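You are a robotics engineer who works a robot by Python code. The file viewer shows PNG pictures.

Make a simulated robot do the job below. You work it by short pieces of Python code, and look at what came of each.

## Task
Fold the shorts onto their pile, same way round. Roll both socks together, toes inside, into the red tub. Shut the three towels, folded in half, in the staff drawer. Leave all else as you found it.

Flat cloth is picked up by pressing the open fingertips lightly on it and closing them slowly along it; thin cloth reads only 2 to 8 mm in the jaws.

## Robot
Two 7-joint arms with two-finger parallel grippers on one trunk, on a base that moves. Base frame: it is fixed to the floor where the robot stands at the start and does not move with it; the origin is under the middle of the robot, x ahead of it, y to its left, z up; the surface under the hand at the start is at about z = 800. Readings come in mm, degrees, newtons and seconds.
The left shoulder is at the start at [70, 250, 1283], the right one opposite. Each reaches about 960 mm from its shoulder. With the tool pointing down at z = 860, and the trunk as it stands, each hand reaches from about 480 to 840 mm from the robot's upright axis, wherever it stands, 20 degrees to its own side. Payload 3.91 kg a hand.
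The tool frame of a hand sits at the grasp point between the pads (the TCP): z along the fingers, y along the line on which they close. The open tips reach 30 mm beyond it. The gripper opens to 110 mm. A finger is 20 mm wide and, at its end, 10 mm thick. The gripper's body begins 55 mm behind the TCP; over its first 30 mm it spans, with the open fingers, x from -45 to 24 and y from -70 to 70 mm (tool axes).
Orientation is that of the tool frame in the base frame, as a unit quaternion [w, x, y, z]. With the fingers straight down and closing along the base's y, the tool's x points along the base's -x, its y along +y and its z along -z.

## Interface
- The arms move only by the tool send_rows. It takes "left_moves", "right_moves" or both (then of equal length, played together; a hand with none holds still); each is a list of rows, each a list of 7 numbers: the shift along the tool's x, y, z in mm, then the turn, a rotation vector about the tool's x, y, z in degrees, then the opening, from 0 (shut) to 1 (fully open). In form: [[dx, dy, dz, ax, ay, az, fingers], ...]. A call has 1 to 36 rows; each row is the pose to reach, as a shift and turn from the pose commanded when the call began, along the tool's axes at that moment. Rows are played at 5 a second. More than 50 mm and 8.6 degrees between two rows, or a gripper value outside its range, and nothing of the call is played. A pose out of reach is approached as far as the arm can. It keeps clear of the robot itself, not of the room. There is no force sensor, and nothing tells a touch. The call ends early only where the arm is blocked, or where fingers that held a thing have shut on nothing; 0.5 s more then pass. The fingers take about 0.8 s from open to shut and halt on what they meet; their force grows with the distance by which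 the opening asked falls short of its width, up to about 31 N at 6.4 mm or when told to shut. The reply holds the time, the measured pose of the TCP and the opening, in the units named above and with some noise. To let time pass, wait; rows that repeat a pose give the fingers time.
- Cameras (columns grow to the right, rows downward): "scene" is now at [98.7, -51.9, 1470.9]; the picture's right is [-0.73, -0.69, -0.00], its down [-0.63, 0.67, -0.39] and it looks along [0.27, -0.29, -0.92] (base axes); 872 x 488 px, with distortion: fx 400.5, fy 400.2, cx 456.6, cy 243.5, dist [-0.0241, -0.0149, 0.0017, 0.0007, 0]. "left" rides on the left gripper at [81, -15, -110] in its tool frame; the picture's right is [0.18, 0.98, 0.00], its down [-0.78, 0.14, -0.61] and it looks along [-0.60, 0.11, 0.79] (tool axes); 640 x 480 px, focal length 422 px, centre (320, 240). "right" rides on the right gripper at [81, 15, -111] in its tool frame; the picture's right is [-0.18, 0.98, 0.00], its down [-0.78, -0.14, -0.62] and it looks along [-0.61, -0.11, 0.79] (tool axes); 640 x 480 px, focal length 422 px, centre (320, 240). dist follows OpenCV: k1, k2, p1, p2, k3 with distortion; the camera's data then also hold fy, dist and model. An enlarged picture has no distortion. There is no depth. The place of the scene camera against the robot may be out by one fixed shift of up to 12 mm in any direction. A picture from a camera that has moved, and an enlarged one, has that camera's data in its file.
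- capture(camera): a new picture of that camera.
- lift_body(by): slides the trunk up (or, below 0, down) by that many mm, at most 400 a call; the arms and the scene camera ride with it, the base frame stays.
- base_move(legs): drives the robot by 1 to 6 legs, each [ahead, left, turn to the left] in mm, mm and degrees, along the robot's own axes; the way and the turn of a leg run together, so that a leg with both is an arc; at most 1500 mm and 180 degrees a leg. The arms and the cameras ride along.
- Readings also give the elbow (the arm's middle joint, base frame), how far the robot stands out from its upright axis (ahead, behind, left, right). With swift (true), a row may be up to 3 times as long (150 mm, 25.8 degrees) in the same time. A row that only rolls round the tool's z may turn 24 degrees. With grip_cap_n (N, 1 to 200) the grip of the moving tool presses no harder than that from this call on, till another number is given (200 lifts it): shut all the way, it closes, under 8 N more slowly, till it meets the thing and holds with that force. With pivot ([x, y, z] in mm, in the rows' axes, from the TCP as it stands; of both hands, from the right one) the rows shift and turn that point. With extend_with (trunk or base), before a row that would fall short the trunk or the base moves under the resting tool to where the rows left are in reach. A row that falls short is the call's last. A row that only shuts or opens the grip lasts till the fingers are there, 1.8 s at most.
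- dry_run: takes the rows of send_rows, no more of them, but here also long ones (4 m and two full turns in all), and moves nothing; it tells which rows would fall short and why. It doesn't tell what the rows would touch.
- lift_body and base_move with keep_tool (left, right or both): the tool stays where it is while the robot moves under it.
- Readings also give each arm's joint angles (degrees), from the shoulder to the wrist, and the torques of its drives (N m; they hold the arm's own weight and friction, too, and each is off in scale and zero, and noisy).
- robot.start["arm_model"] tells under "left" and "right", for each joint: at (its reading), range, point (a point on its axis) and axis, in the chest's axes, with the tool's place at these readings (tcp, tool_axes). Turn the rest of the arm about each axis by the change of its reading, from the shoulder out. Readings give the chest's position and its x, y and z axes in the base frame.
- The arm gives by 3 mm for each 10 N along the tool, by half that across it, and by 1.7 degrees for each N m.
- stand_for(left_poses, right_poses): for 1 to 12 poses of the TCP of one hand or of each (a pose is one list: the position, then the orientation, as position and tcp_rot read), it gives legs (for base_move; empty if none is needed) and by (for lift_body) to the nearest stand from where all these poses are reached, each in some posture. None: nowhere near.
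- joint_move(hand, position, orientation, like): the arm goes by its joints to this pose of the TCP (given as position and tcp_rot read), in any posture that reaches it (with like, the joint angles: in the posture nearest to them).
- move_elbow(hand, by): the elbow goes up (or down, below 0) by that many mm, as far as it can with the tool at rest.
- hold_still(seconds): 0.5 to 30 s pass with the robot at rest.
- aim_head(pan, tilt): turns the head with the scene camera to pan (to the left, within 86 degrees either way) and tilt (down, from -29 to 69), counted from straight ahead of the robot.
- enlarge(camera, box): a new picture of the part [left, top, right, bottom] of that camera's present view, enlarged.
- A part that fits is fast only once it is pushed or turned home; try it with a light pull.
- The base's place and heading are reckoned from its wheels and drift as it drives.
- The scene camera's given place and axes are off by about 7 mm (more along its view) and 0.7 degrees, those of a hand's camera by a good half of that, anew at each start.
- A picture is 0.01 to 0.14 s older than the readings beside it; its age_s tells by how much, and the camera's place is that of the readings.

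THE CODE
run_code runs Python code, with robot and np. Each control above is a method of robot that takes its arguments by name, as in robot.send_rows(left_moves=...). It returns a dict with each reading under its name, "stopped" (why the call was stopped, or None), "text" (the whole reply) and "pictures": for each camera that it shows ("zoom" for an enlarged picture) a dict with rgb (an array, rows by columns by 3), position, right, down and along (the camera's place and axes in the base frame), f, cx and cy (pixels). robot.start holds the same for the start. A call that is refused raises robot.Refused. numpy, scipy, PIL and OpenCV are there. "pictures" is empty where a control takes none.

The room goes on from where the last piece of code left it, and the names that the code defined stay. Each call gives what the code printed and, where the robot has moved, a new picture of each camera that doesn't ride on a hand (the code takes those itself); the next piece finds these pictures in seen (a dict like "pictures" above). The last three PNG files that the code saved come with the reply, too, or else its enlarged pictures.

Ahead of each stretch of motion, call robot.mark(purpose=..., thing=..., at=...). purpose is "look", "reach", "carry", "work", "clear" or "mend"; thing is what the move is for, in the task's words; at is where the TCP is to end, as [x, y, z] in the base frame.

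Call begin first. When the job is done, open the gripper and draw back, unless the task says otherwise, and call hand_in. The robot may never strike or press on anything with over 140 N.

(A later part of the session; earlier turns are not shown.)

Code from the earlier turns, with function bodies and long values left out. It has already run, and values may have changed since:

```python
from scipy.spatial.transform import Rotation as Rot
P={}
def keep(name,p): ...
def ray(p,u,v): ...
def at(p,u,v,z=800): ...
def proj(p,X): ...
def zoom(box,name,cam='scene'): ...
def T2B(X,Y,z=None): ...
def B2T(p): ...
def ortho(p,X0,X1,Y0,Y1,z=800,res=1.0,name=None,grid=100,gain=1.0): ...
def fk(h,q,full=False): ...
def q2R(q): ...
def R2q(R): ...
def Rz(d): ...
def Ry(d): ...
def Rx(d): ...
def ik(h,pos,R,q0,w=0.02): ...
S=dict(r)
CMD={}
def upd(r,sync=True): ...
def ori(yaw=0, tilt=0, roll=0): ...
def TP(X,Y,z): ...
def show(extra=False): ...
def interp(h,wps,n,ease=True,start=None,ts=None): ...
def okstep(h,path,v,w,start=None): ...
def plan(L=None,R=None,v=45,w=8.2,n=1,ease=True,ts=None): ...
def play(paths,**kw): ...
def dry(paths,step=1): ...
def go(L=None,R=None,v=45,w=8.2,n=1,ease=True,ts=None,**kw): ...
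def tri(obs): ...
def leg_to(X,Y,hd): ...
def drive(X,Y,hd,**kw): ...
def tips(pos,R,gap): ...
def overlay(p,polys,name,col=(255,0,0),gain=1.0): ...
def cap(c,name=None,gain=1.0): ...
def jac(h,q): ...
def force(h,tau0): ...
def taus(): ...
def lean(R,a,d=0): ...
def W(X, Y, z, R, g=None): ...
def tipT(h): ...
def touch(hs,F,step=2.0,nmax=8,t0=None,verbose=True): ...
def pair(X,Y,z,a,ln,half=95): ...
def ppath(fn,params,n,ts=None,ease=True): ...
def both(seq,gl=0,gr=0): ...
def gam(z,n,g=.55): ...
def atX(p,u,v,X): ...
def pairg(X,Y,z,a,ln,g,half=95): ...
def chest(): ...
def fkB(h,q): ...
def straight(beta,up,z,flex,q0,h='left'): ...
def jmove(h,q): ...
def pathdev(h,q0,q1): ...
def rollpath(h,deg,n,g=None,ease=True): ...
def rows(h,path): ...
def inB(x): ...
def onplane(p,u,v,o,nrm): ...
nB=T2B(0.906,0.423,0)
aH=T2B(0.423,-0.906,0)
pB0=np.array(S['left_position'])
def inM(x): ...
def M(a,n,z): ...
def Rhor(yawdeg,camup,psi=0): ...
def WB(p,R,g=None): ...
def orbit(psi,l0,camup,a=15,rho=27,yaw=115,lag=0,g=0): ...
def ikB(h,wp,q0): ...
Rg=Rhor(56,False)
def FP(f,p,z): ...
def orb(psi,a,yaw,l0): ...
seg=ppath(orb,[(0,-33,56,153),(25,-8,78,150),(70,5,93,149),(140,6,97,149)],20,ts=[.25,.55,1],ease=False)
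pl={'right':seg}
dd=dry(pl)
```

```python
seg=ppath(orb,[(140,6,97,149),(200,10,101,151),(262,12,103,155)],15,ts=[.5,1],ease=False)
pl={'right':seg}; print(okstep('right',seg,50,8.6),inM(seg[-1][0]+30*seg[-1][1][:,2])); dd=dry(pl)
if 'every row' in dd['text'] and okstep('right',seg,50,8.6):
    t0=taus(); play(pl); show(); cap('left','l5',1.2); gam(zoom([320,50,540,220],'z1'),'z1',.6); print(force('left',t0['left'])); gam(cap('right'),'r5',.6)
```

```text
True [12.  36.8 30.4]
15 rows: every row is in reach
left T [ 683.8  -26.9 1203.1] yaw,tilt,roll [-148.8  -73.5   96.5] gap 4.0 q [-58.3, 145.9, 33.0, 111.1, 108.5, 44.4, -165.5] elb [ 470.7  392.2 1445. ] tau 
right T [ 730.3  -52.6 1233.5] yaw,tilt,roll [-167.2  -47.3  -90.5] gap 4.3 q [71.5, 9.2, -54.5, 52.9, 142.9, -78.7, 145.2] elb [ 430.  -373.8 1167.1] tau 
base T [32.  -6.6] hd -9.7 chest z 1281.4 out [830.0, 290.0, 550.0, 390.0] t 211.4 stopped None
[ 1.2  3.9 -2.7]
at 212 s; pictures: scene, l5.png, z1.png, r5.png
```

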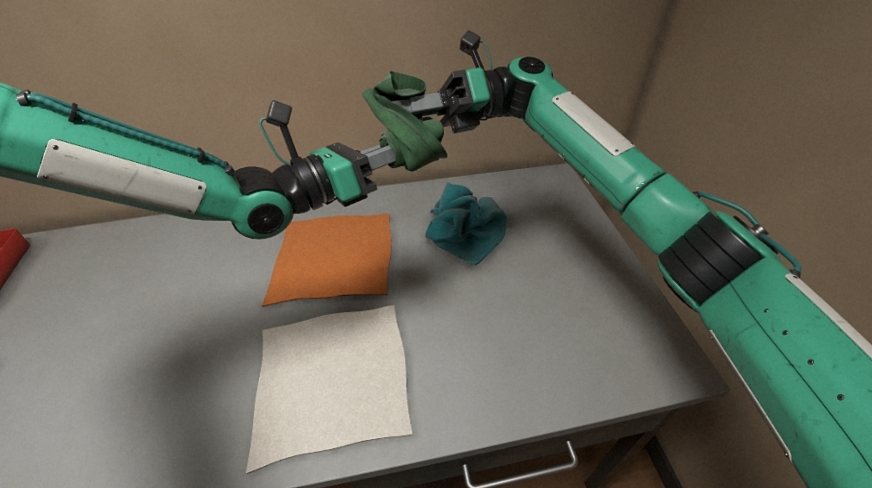

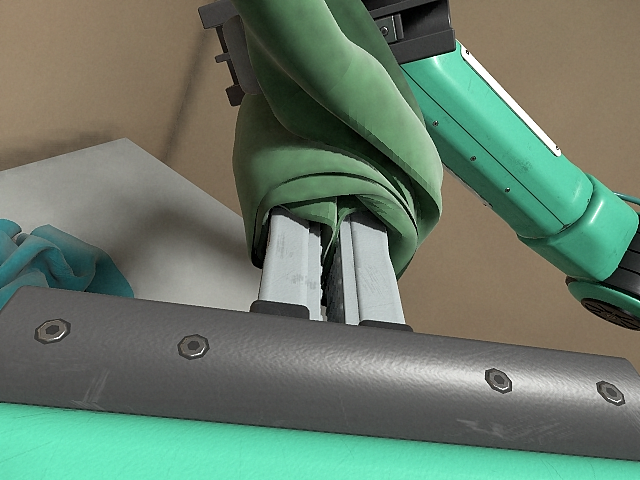

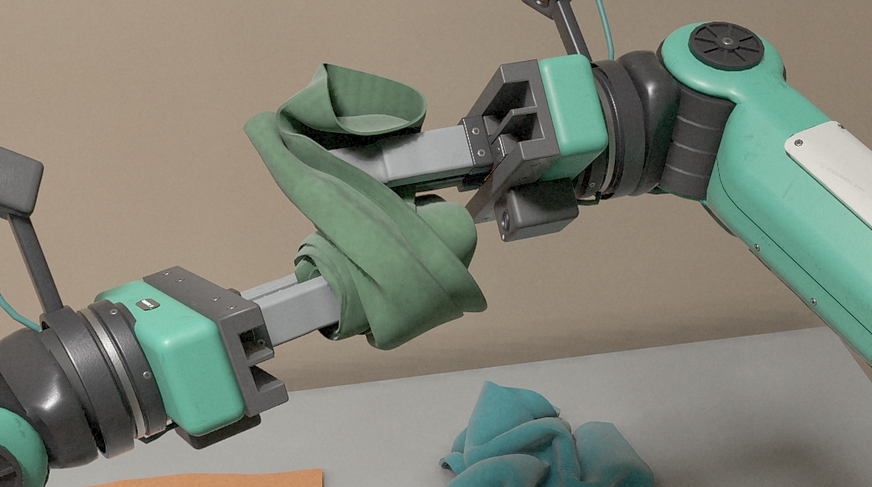

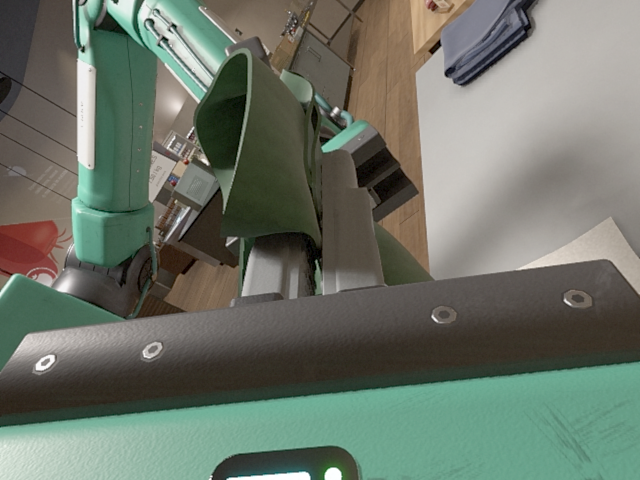

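```python
def AP(a,n,z,roll,g,yaw=103): return WB(M(a,n,z),Rhor(yaw,False,roll),g)
pl=plan(R=[AP(11,37,31,230,.14),AP(8,52,18,242,.14),AP(8,60,-15,245,.14),AP(12,64,-52,245,.16)],v=12,ts=[.22,.45,.72,1],ease=False)
dd=dry(pl)
if 'every row' in dd['text']:
    t0=taus(); play(pl); show(); cap('left','l5',1.2); gam(zoom([320,50,540,220],'z1'),'z1',.6); print(force('left',t0['left'])); gam(cap('right'),'r5',.6)
```

```text
12 rows: every row is in reach
left T [ 683.5  -27.1 1203.6] yaw,tilt,roll [-148.3  -73.7   97.1] gap 4.0 q [-58.2, 145.9, 33.0, 111.1, 108.4, 44.3, -165.5] elb [ 469.4  392.8 1444.9] tau 
right T [ 753.9  -41.5 1150.3] yaw,tilt,roll [-167.   -25.1  -90.3] gap 18.0 q [70.6, 3.5, -59.7, 37.8, 145.6, -83.7, 155.7] elb [ 436.8 -334.  1158.1] tau 
base T [32.  -6.6] hd -9.7 chest z 1280.7 out [860.0, 290.0, 550.0, 340.0] t 215.4 stopped None
[-2.5 -2.4  1.9]
at 215 s; pictures: scene, l5.png, z1.png, r5.png
```

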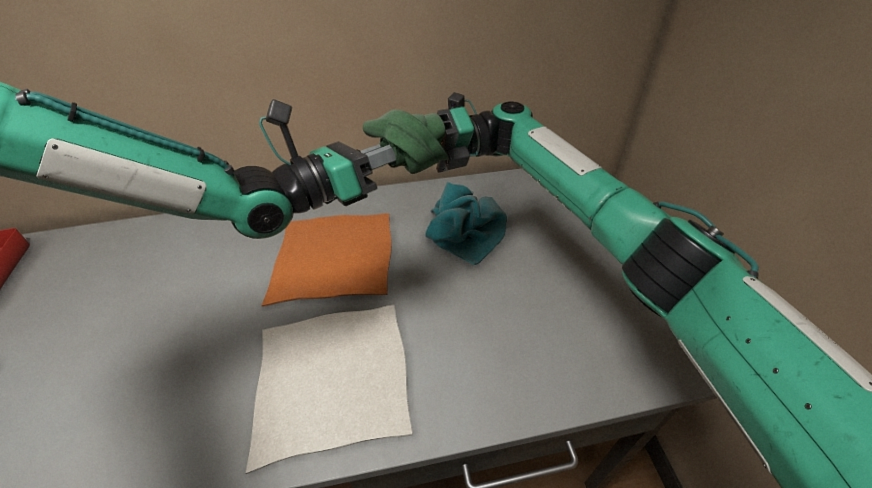

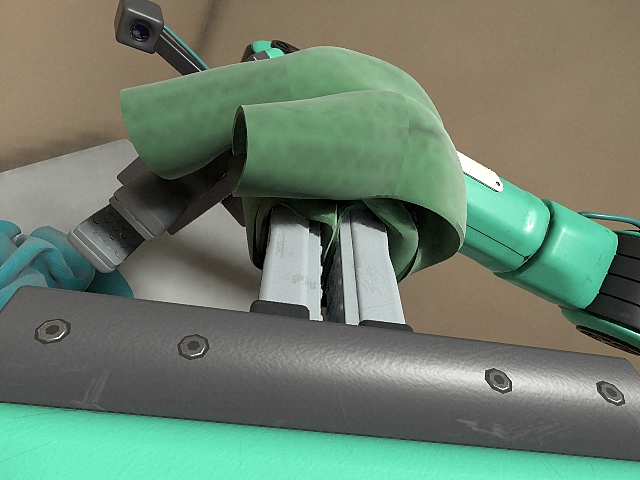

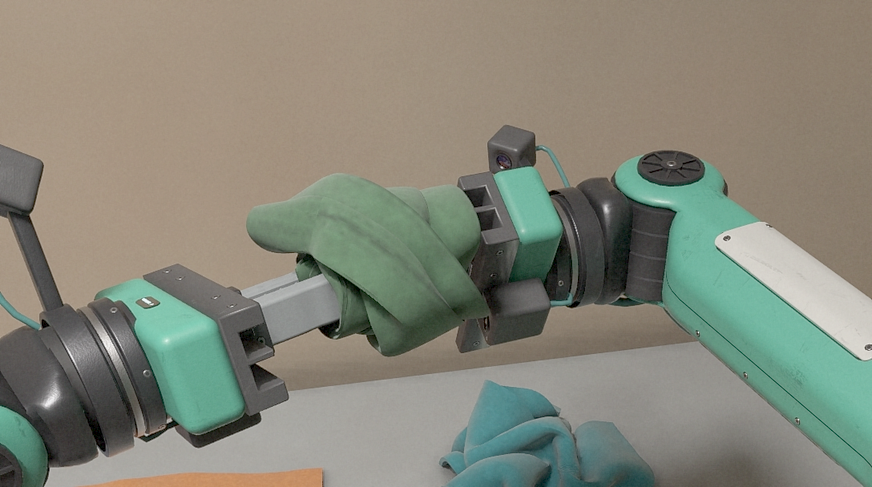

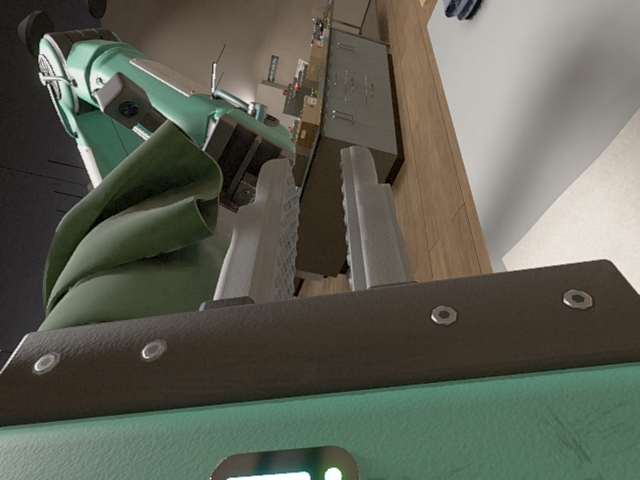

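```python
RT=ori(-65)
Rmid=Rot.from_matrix([Rhor(108,False,195),RT]).mean().as_matrix()
robot.mark(purpose="reach", thing="socks", at=[float(x) for x in M(47,0,15)])
pl=plan(R=[AP(75,62,-55,238,.25),AP(135,35,-10,205,.5,yaw=105),WB(M(125,8,55),Rmid,.8),WB(M(60,0,70),RT,.9)],ts=[.15,.4,.7,1])
n=len(pl['right']); k=int(n*.45)
pl['left']=[CMD['left']]*k+rollpath('left',-45,n-k)
dd=dry(pl)
if 'every row' in dd['text']:
    play(pl); show(); cap('left','l5',1.2); gam(zoom([320,30,540,200],'z1'),'z1',.6); gam(cap('right'),'r5',.6)
```

```text
26 rows: right hand would fall short: row 7, 8, 9, 10, 11, 12 (row 7: the arm is stretched; short by 15.0 mm and 5.0 degrees; another posture of the arm reaches the last pose; with extend_with the robot looks for a place from which the rows are in reach)
at 215 s; pictures: scene
```

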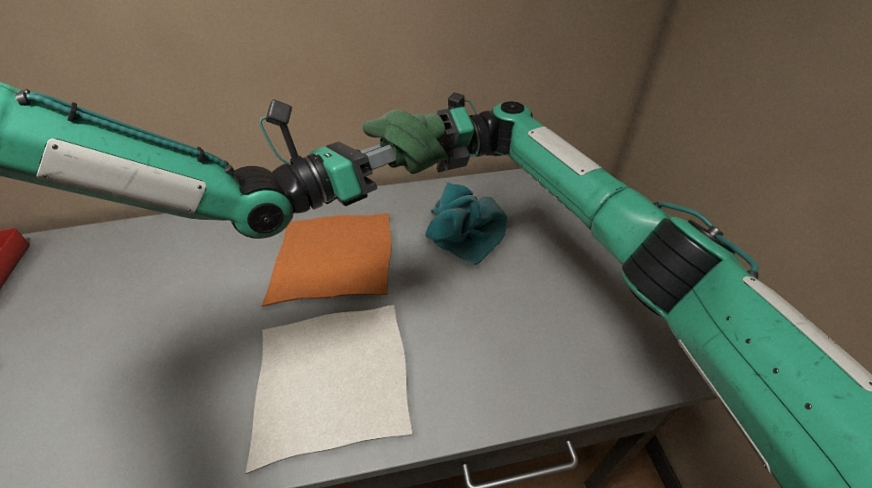

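```python
Rmid=Rot.from_matrix([Rhor(95,False,190),RT]).mean().as_matrix()
pl=plan(R=[AP(65,45,-72,238,.25,yaw=95),AP(130,0,-30,205,.5,yaw=88),WB(M(128,-8,50),Rmid,.8),WB(M(60,0,70),RT,.9)],ts=[.15,.4,.7,1])
n=len(pl['right']); k=int(n*.45)
pl['left']=[CMD['left']]*k+rollpath('left',-45,n-k)
dd=dry(pl)
if 'every row' in dd['text']:
    play(pl); show(); cap('left','l5',1.2); gam(zoom([320,30,540,200],'z1'),'z1',.6); gam(cap('right'),'r5',.6)
```

```text
29 rows: every row is in reach
left T [ 683.6  -27.3 1203.7] yaw,tilt,roll [-154.2  -29.3   92.2] gap 4.0 q [-62.0, 141.7, 39.2, 111.0, 106.6, 38.9, -123.2] elb [ 469.8  415.3 1419. ] tau 
right T [ 709.6  -82.6 1302.7] yaw,tilt,roll [-65.2  -0.2   0. ] gap 100.1 q [105.3, 2.4, -81.2, 55.6, 97.6, -106.0, 111.3] elb [ 443.2 -325.2 1390.2] tau 
base T [32.  -6.6] hd -9.7 chest z 1280.8 out [740.0, 290.0, 580.0, 330.0] t 221.8 stopped None
at 222 s; pictures: scene, l5.png, z1.png, r5.png
```

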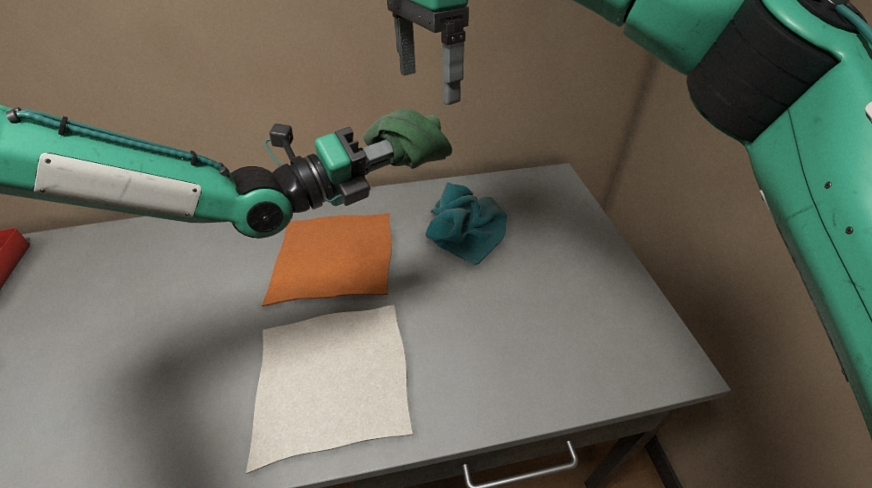

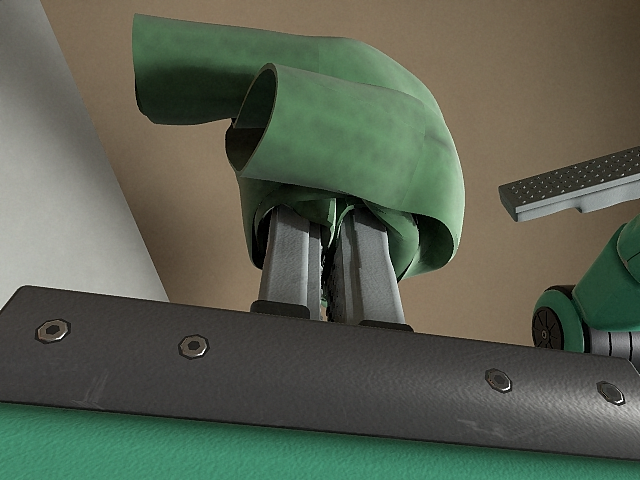

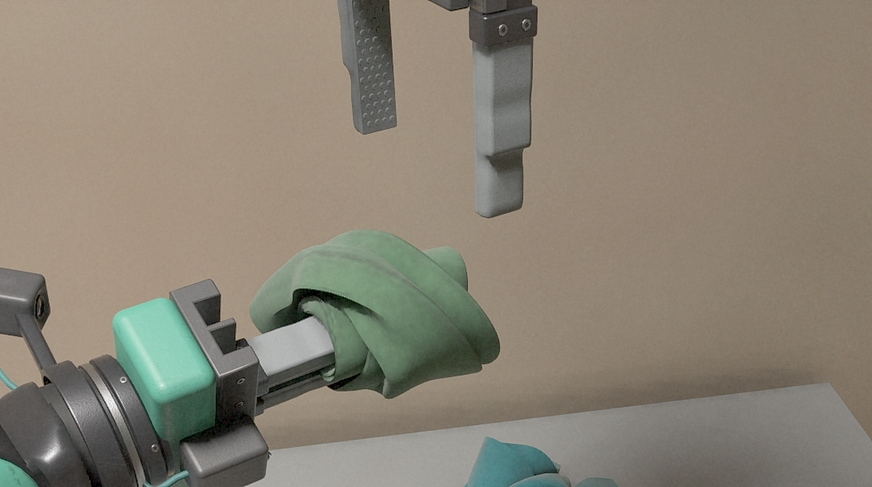

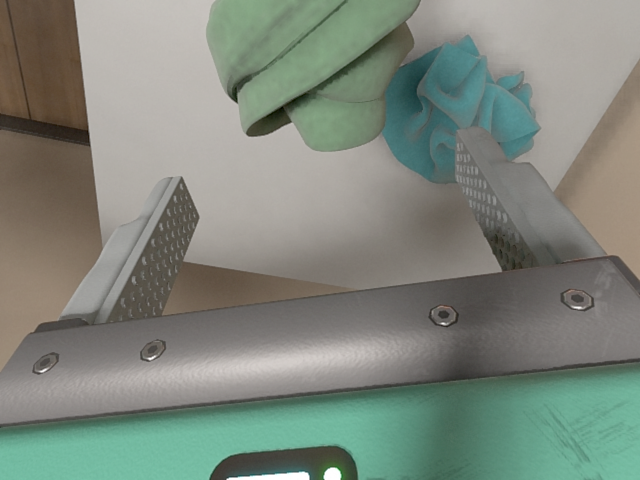

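```python
print([inM(at(P['right'],*uv,pB0[2]+5)) for uv in[(335,150),(255,135),(207,40),(385,130),(413,45),(240,100)]])
pl=plan(R=[WB(M(47,-6,25),RT,.95),WB(M(45,-6,-36),RT,.95)],v=22)
dd=dry(pl)
if 'every row' in dd['text']:
    play(pl); gam(cap('right'),'r4',.6)
    robot.mark(purpose="work", thing="socks", at=[float(x) for x in CMD['right'][0]])
    go(R=[(None,None,0)],n=8,ease=False,grip_cap_n=8)
    show(); gam(zoom([320,50,540,220],'z1'),'z1',.6); gam(cap('right'),'r5',.6)
```

```text
[array([83.3,  7.8,  5. ]), array([ 67.2, -31.9,   5. ]), array([ 18.6, -40.9,   5. ]), array([76.8, 35.1,  5. ]), array([37.8, 51.1,  5. ]), array([ 48. , -34.2,   5. ])]
7 rows: every row is in reach
left T [ 680.9  -27.4 1203.7] yaw,tilt,roll [-154.8  -29.1   92.2] gap 4.0 q [-62.1, 141.7, 39.2, 111.2, 105.8, 39.0, -122.7] elb [ 469.8  415.3 1419. ] tau 
right T [ 699.1  -71.1 1197.4] yaw,tilt,roll [-65.2  -0.2   0. ] gap 43.2 q [96.9, 5.4, -83.9, 65.8, 93.5, -98.6, 117.0] elb [ 450.9 -346.9 1332. ] tau 
base T [32.  -6.6] hd -9.7 chest z 1281.8 out [730.0, 290.0, 580.0, 340.0] t 229.6 stopped None
at 230 s; pictures: scene, r4.png, z1.png, r5.png
```

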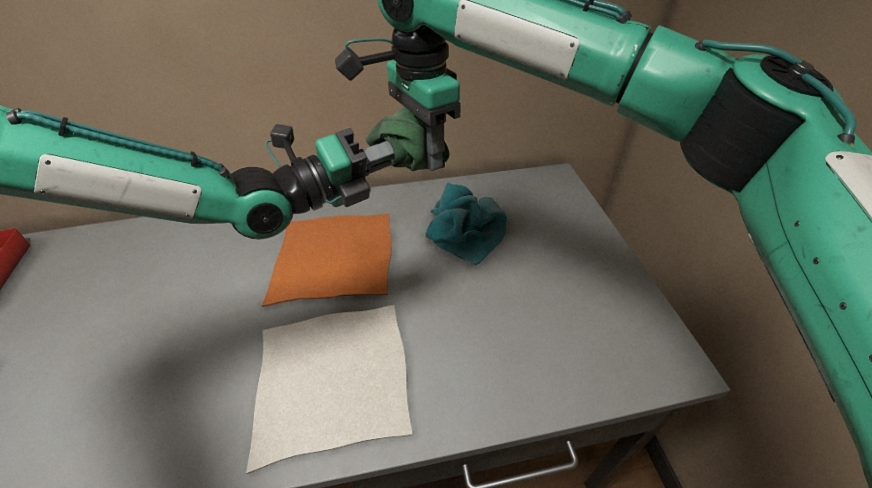

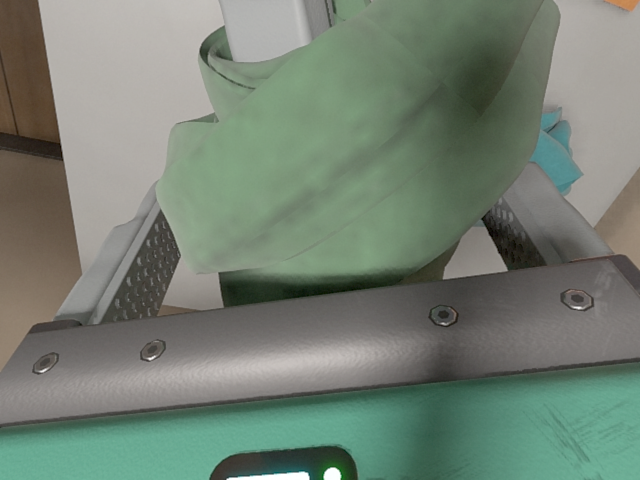

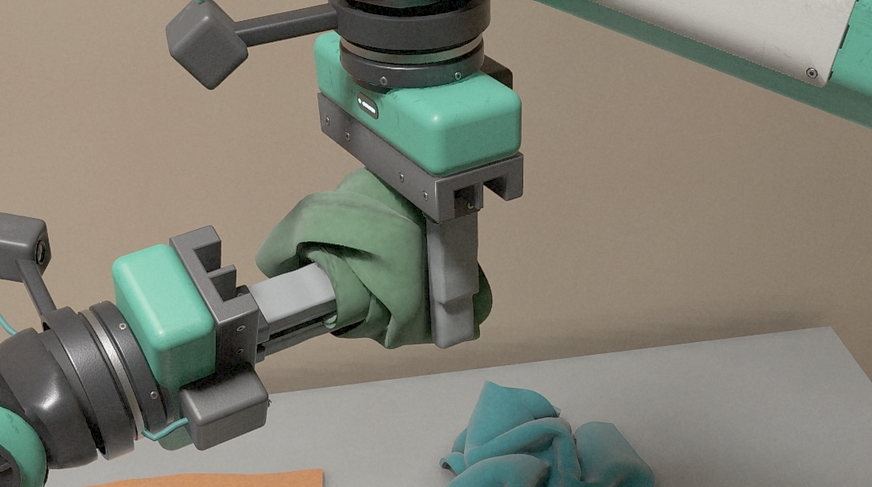

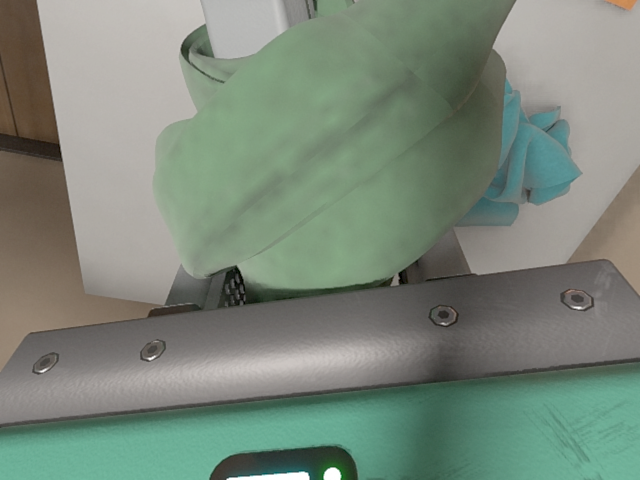

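```python
go(L=[(None,None,.078)],n=3,ease=False); show()
t0=taus()
go(R=[(CMD['right'][0]+25*aH+3*nB,None,None)],v=7,ease=False); show()
print(force('left',t0['left']),force('right',t0['right']))
cap('left','l5',1.2); gam(zoom([330,60,520,210],'z1'),'z1',.6); gam(cap('right'),'r5',.6)
```

```text
left T [ 681.2  -25.9 1203.1] yaw,tilt,roll [-154.4  -28.7   92.1] gap 7.2 q [-62.0, 141.5, 39.1, 111.4, 106.6, 38.9, -123.1] elb [ 469.1  416.9 1418.2] tau 
right T [ 699.7  -72.1 1196.8] yaw,tilt,roll [-65.4  -0.1  -0.1] gap 35.3 q [97.8, 5.4, -85.4, 65.6, 94.9, -97.9, 116.9] elb [ 450.1 -347.1 1337.2] tau 
base T [32.  -6.6] hd -9.7 chest z 1280.8 out [730.0, 290.0, 580.0, 340.0] t 231.3 stopped None
left T [ 683.7  -26.6 1203.5] yaw,tilt,roll [-153.9  -28.9   92.3] gap 7.6 q [-62.0, 141.7, 39.3, 111.2, 107.2, 39.0, -123.5] elb [ 469.5  416.1 1418.9] tau 
right T [ 711.   -92.4 1197.1] yaw,tilt,roll [-65.1  -0.1  -0.2] gap 21.2 q [97.6, 6.5, -85.3, 63.9, 94.4, -98.3, 113.7] elb [ 448.6 -354.2 1336.1] tau 
base T [32.  -6.6] hd -9.7 chest z 1280.9 out [740.0, 290.0, 580.0, 350.0] t 232.7 stopped None
[13.  -2.3  0.6] [-9.3  1.5 -1.4]
at 234 s; pictures: scene, l5.png, z1.png, r5.png
```

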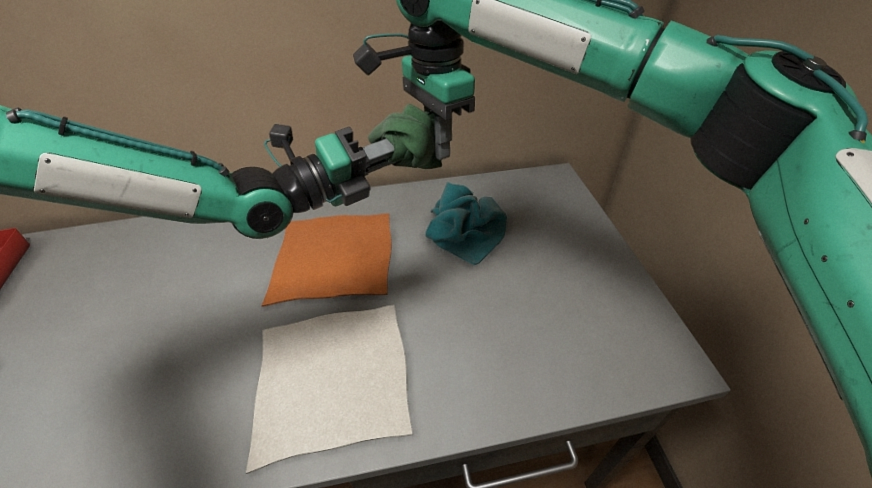

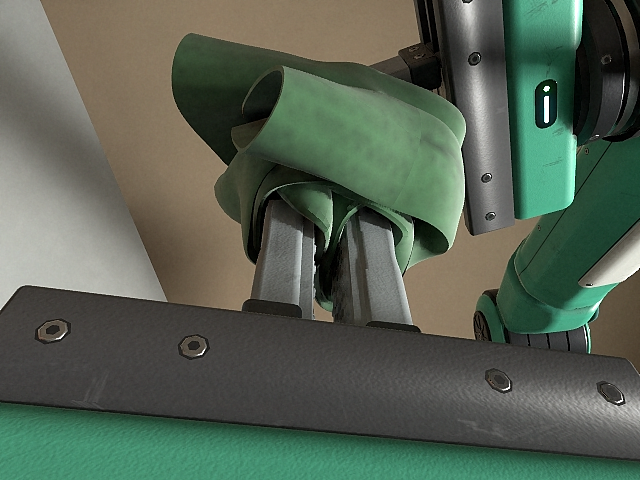

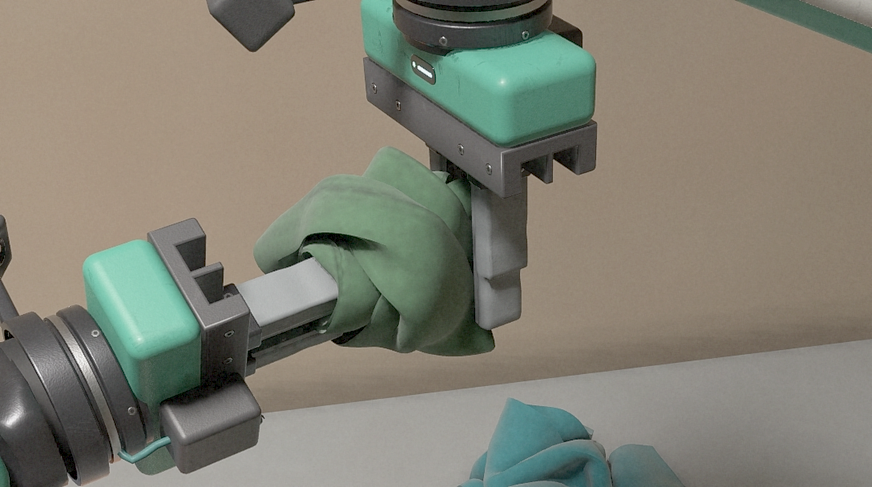

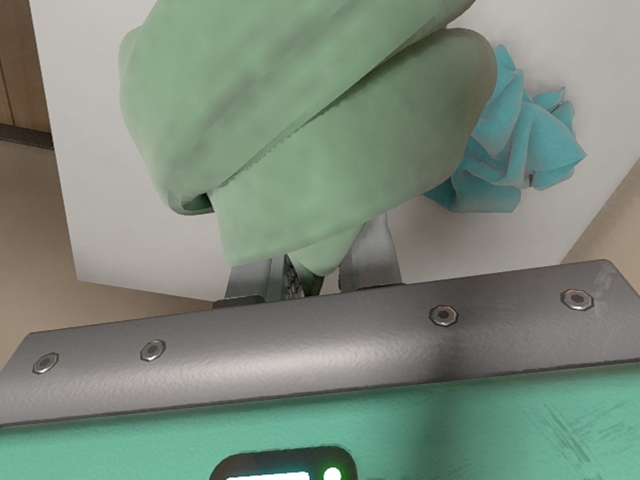

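```python
robot.mark(purpose="work", thing="socks", at=[float(x) for x in CMD['right'][0]+28*aH])
go(R=[(None,None,0)],n=3,ease=False,grip_cap_n=200); show()
t0=taus()
pl=plan(R=[(CMD['right'][0]+24*aH,None,None)],n=8,ease=False)
pl['left']=rollpath('left',-30,8,ease=False)
play(pl); show()
def fM(h): f=force(h,t0[h]); return np.array([f@aH,f@nB,f[2]])
print(fM('left'),fM('right'))
cap('left','l5',1.2); gam(zoom([330,60,520,210],'z1'),'z1',.6); gam(cap('right'),'r5',.6)
```

```text
left T [ 683.3  -26.4 1203.5] yaw,tilt,roll [-153.9  -28.9   92.3] gap 7.6 q [-62.0, 141.7, 39.2, 111.2, 107.1, 39.0, -123.4] elb [ 469.5  416.1 1418.9] tau 
right T [ 711.   -92.1 1197.2] yaw,tilt,roll [-65.1  -0.3  -0.3] gap 8.6 q [97.5, 6.5, -85.1, 63.8, 94.4, -98.4, 113.7] elb [ 448.6 -354.1 1335.1] tau 
base T [32.  -6.6] hd -9.7 chest z 1280.9 out [740.0, 290.0, 580.0, 350.0] t 234.3 stopped None
left T [ 684.1  -27.6 1203. ] yaw,tilt,roll [-155.3    1.1   92.1] gap 7.6 q [-65.0, 139.5, 43.4, 110.9, 105.6, 36.0, -94.6] elb [ 469.8  427.  1400.9] tau 
right T [ 721.2 -114.7 1196.7] yaw,tilt,roll [-64.9  -0.3  -0.3] gap 8.3 q [97.3, 7.8, -85.0, 62.4, 93.8, -98.7, 110.8] elb [ 446.5 -363.4 1333.9] tau 
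base T [32.  -6.6] hd -9.7 chest z 1280.9 out [760.0, 290.0, 590.0, 360.0] t 236.3 stopped None
[ 1.3  3.3 -0. ] [-0.4 -1.3  0.3]
at 236 s; pictures: scene, l5.png, z1.png, r5.png
```

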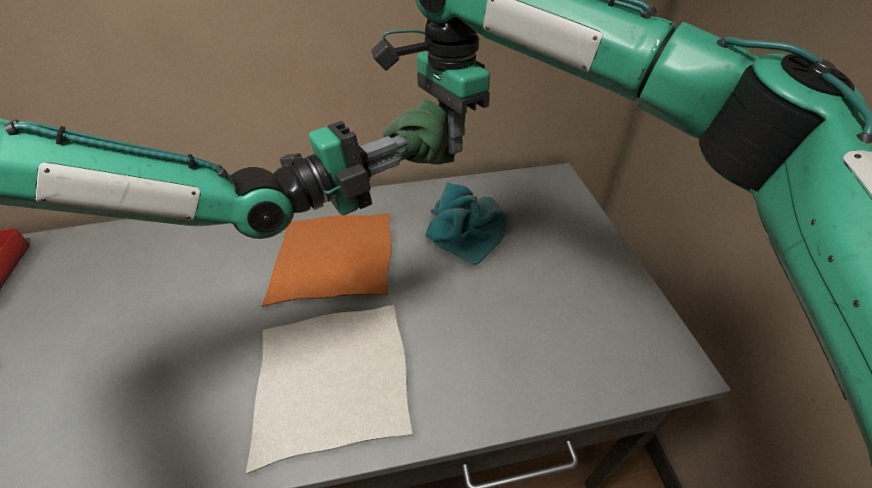

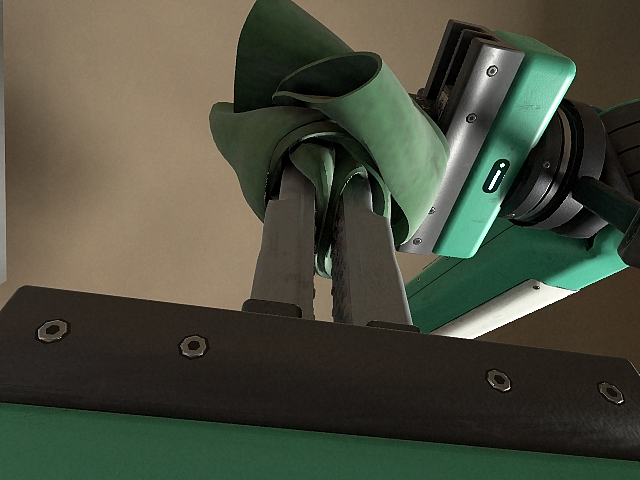

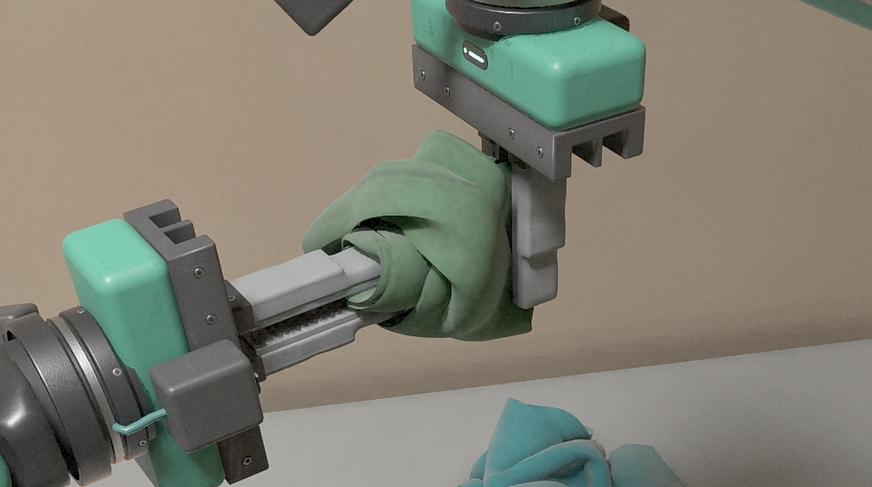

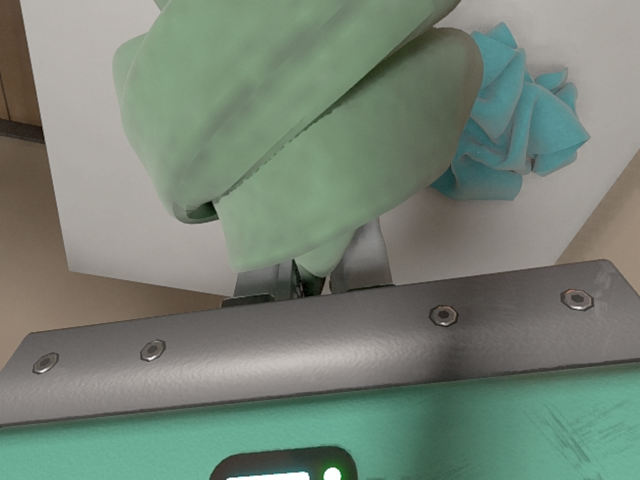

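```python
robot.mark(purpose="reach", thing="socks", at=[float(x) for x in M(54,0,0)])
go(L=[(None,None,0)],n=2,ease=False); print(S['left_finger_gap'])
pl=plan(R=[WB(M(92,-2,-34),RT,.8),WB(M(78,-2,-30),RT,1),WB(M(54,-2,-30),RT,1)],ts=[.5,.7,1],n=9,ease=False)
play(pl); show()
cap('left','l5',1.2); gam(zoom([330,60,520,210],'z1'),'z1',.6); gam(cap('right'),'r5',.6)
```

```text
4.0
left T [ 683.7  -26.6 1202.8] yaw,tilt,roll [-155.3    1.1   92.1] gap 4.0 q [-64.9, 139.4, 43.4, 110.9, 105.5, 36.0, -94.4] elb [ 469.2  427.8 1401.1] tau 
right T [ 704.7  -77.8 1203.1] yaw,tilt,roll [-65.1  -0.1  -0.2] gap 110.2 q [97.5, 5.3, -84.1, 64.3, 93.9, -99.2, 115.4] elb [ 449.8 -346.3 1336. ] tau 
base T [32.  -6.6] hd -9.7 chest z 1280.9 out [740.0, 290.0, 590.0, 340.0] t 244.5 stopped None
at 244 s; pictures: scene, l5.png, z1.png, r5.png
```

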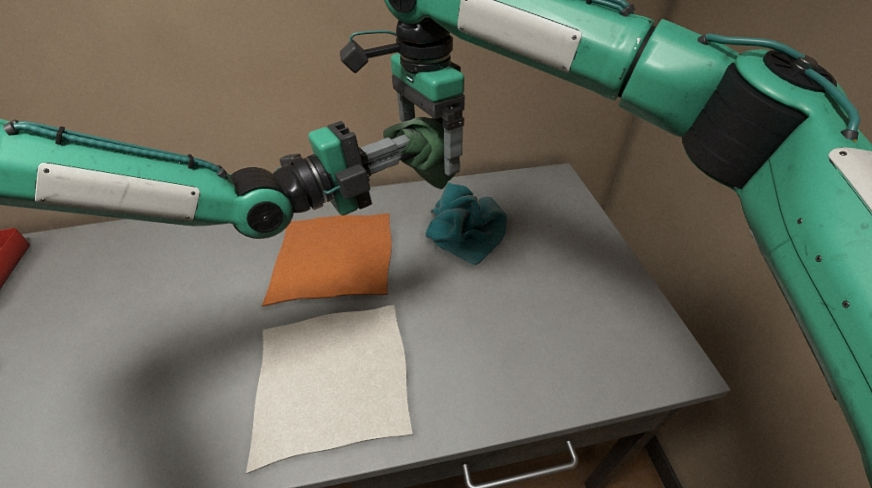

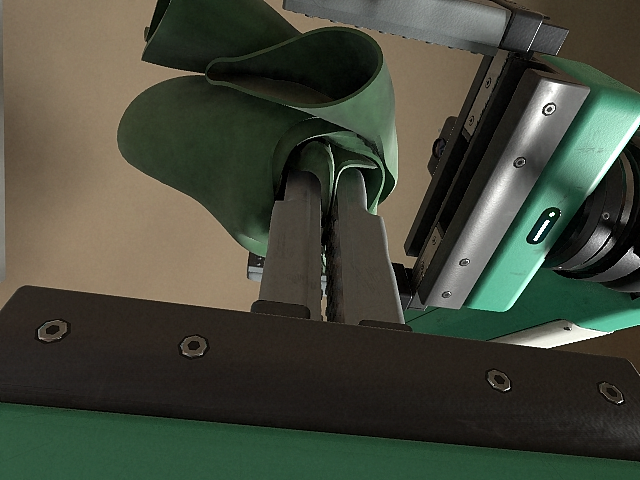

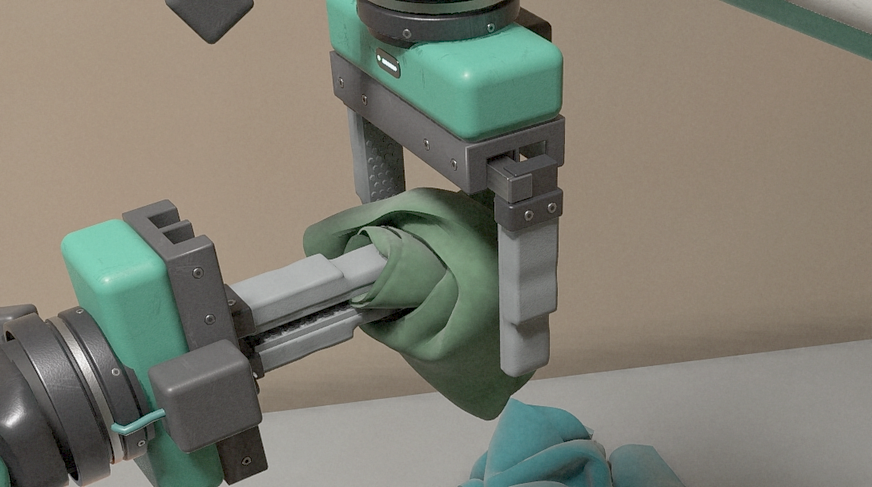

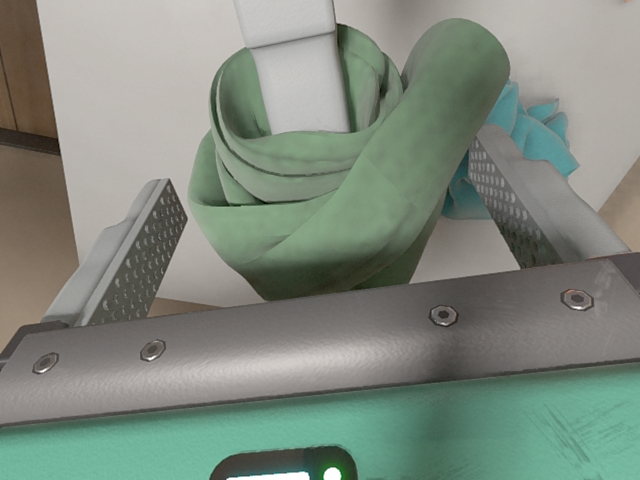

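```python
RT2=lean(RT,30,115)
pl=plan(R=[WB(M(38,0,-58),RT2,1)],v=15,w=6)
dd=dry(pl)
if 'every row' in dd['text']:
    play(pl); gam(zoom([330,70,540,220],'z2'),'z2',.6)
    robot.mark(purpose="work", thing="socks", at=[float(x) for x in CMD['right'][0]])
    go(R=[(None,None,0)],n=9,ease=False,grip_cap_n=12); show()
    gam(zoom([330,70,540,220],'z1'),'z1',.6); gam(cap('right'),'r5',.6)
```

```text
7 rows: every row is in reach
left T [ 683.9  -26.9 1202.8] yaw,tilt,roll [-155.3    1.1   92.1] gap 4.0 q [-64.9, 139.4, 43.4, 110.9, 105.6, 36.0, -94.5] elb [ 469.2  427.8 1401.1] tau 
right T [ 706.3  -76.2 1171.2] yaw,tilt,roll [-65.2 -30.4  -0.1] gap 23.8 q [86.7, 9.5, -73.3, 59.5, 108.1, -93.5, 108.2] elb [ 447.1 -375.9 1264.1] tau 
base T [32.  -6.6] hd -9.7 chest z 1280.9 out [790.0, 290.0, 590.0, 380.0] t 261.1 stopped None
at 262 s; pictures: scene, z2.png, z1.png, r5.png
```

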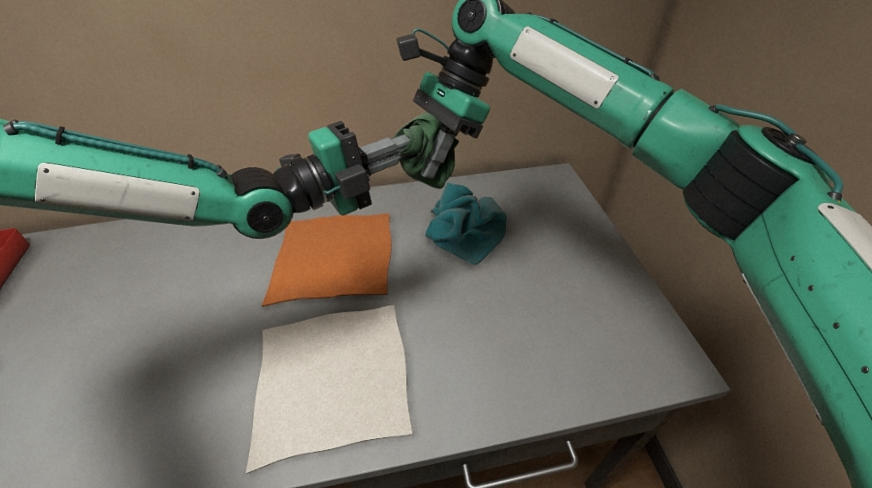

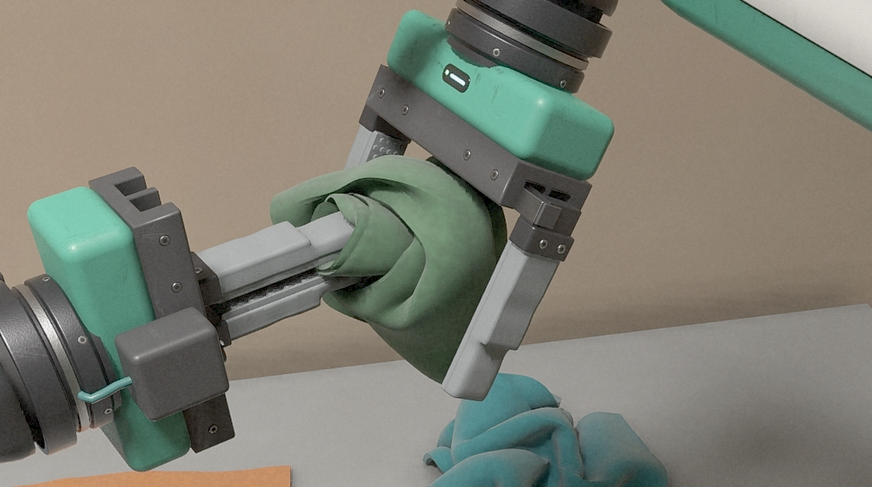

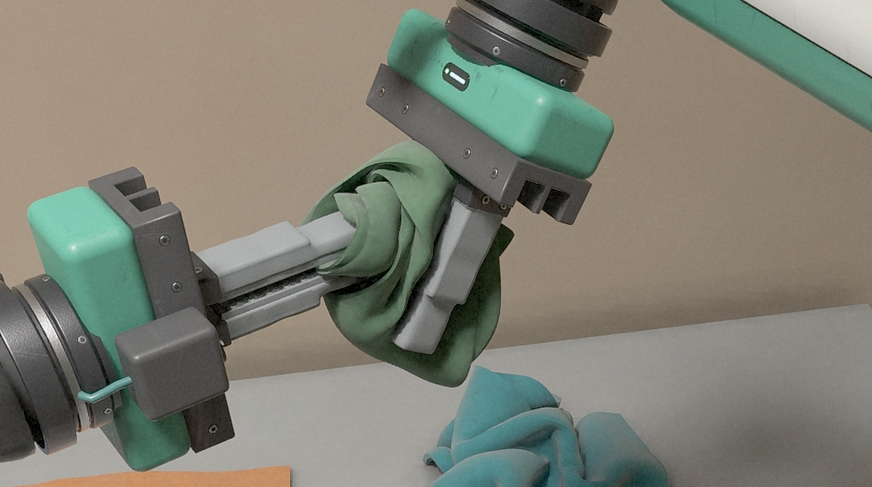

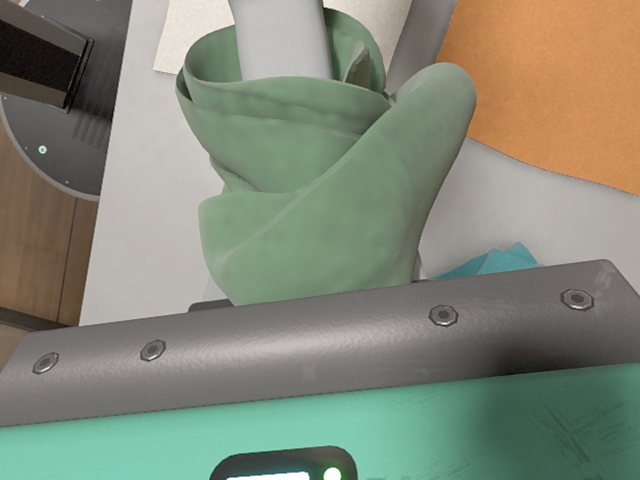

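```python
robot.mark(purpose="carry", thing="socks", at=[float(x) for x in M(110,-10,-35)])
go(L=[(None,None,.075)],n=2,ease=False)
t0=taus()
pl=plan(R=[(CMD['right'][0]+30*aH+[0,0,-5],None,None),WB(M(115,-15,-62),lean(RT,12,115))],v=11,w=4,ts=[.45,1],ease=False)
dd=dry(pl)
if 'every row' in dd['text']:
    play(pl); show(); cap('left','l5',1.2); gam(zoom([330,70,560,230],'z1'),'z1',.6); gam(cap('right'),'r5',.6)
```

```text
9 rows: every row is in reach
left T [ 683.7  -26.6 1203.8] yaw,tilt,roll [-155.3    1.4   92.1] gap 8.3 q [-64.6, 139.4, 43.1, 111.0, 105.7, 36.0, -94.2] elb [ 469.3  427.9 1402.1] tau 
right T [ 721.6 -144.8 1169.9] yaw,tilt,roll [-64.9 -12.4  -0.1] gap 22.0 q [91.9, 13.0, -80.4, 62.2, 98.8, -96.3, 106.3] elb [ 439.5 -399.2 1298.1] tau 
base T [32.  -6.6] hd -9.7 chest z 1280.9 out [780.0, 290.0, 590.0, 400.0] t 265.2 stopped None
at 265 s; pictures: scene, l5.png, z1.png, r5.png
```

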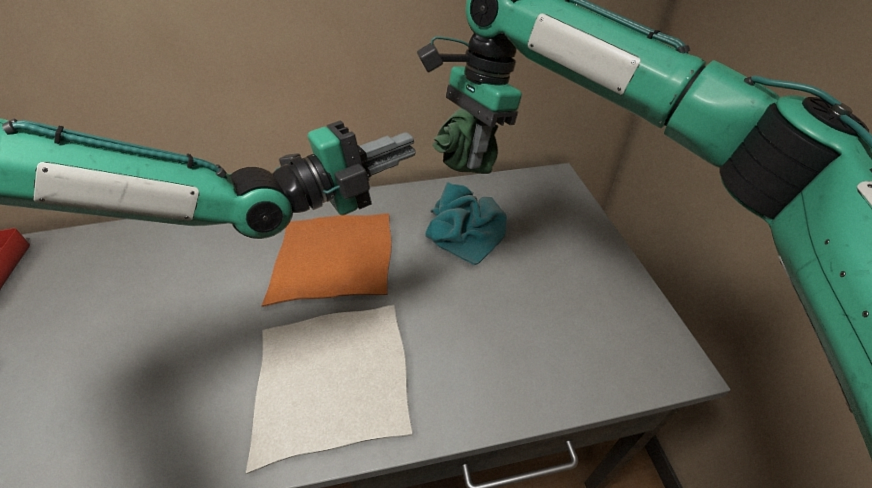

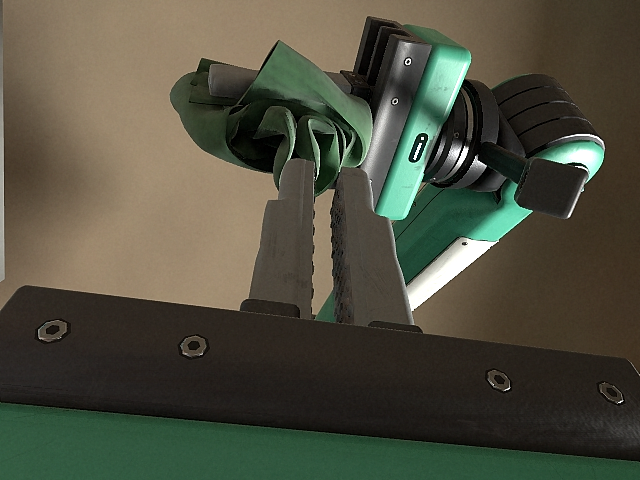

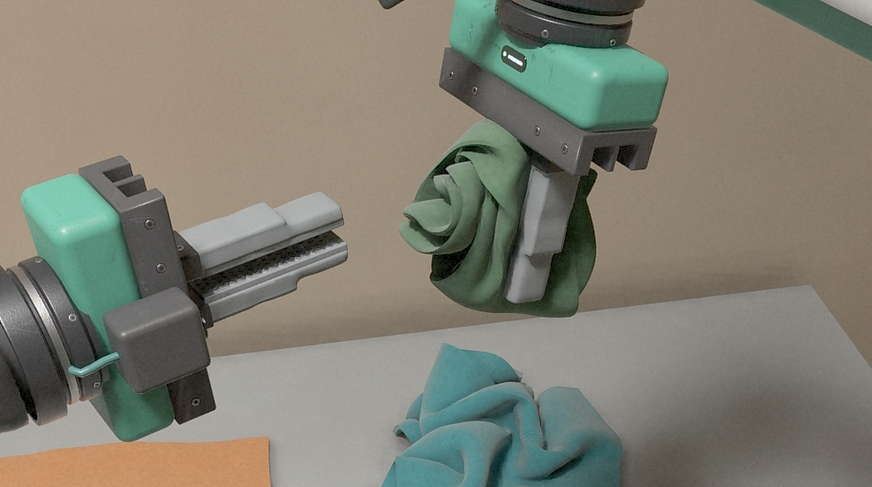

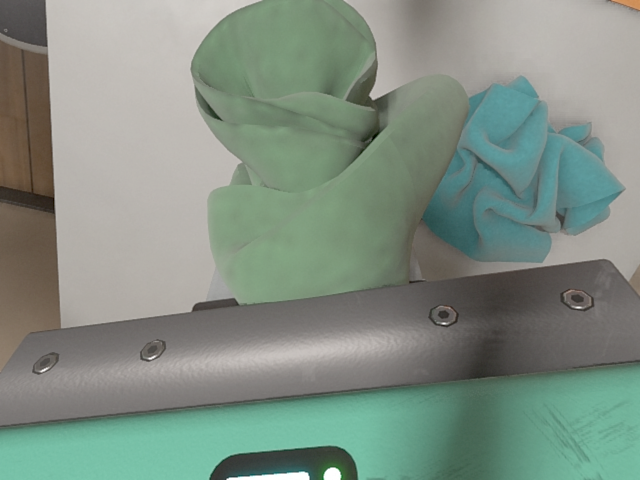

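```python
robot.mark(purpose="carry", thing="socks", at=list(TP(1000,1057,850)))
pl=plan(R=[W(620,-330,1030,ori(55))]); dd=dry(pl)
if 'every row' in dd['text']:
    play(pl)
    c0,A0=chest()
    wp=W(560,200,1020,ori(-100))
    ql,e=ikB('left',wp,[68,39,-90,112,70,-85,-35]); print(ql,e,pathdev('left',S['left_joint angles'],ql))
    robot.mark(purpose="clear", thing="socks", at=[float(x) for x in wp[0]])
    try:
        r=jmove('left',ql)
    except robot.Refused as ex: print('refused',ex)
    show()
```

```text
19 rows: every row is in reach
[ 76.9  61.6 -80.8 120.7  83.3 -91.2 -32.1] 0.015896617745846497 (np.float64(222.6), np.float64(21.7))
left T [ 561.6  198.1 1048.2] yaw,tilt,roll [-99.8   0.3  -0. ] gap 8.3 q [74.5, 61.5, -78.3, 120.7, 82.6, -91.7, -32.2] elb [ 397.5  533.6 1229.8] tau 
right T [ 620.6 -330.6 1059.7] yaw,tilt,roll [54.7 -0.1  0.1] gap 20.5 q [83.9, 41.6, -85.5, 93.2, 85.4, -90.6, -12.7] elb [ 327.8 -562.5 1250.1] tau 
base T [32.  -6.6] hd -9.7 chest z 1281.3 out [690.0, 290.0, 670.0, 580.0] t 276.8 stopped None
at 277 s; pictures: scene
```

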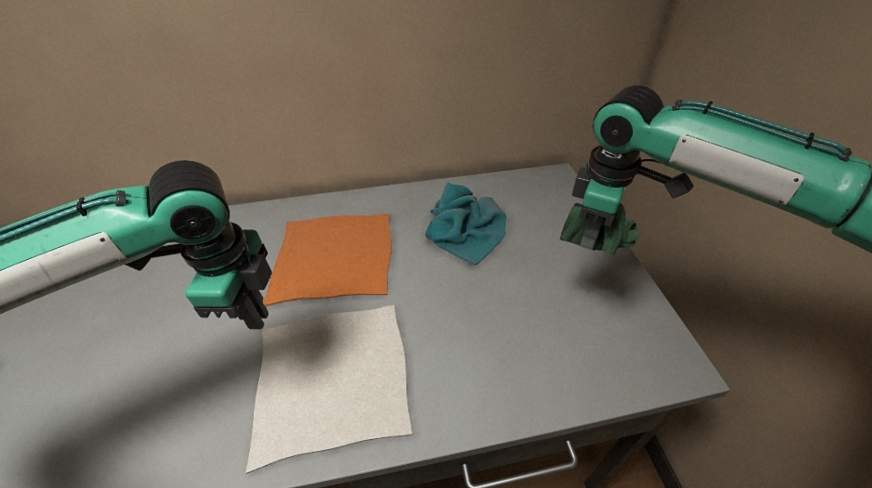

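```python
robot.mark(purpose="carry", thing="socks", at=list(TP(1000,1057,850)))
drive(115,915,25); show()
```

```text
left T [ 442.8 1397.5 1048.7] yaw,tilt,roll [-65.4   0.2  -0. ] gap 8.3 q [74.5, 61.5, -78.3, 120.7, 82.6, -91.7, -32.2] elb [ 117.2 1582.2 1230. ] tau 
right T [ 790.9  995.6 1059.3] yaw,tilt,roll [89.1 -0.1  0.2] gap 19.8 q [83.8, 41.6, -85.5, 93.1, 85.4, -90.6, -12.6] elb [ 680.4  639.5 1250. ] tau 
base T [124.1 929.7] hd 25.0 chest z 1281.5 out [690.0, 290.0, 670.0, 580.0] t 282.0 stopped None
at 282 s; pictures: scene
```

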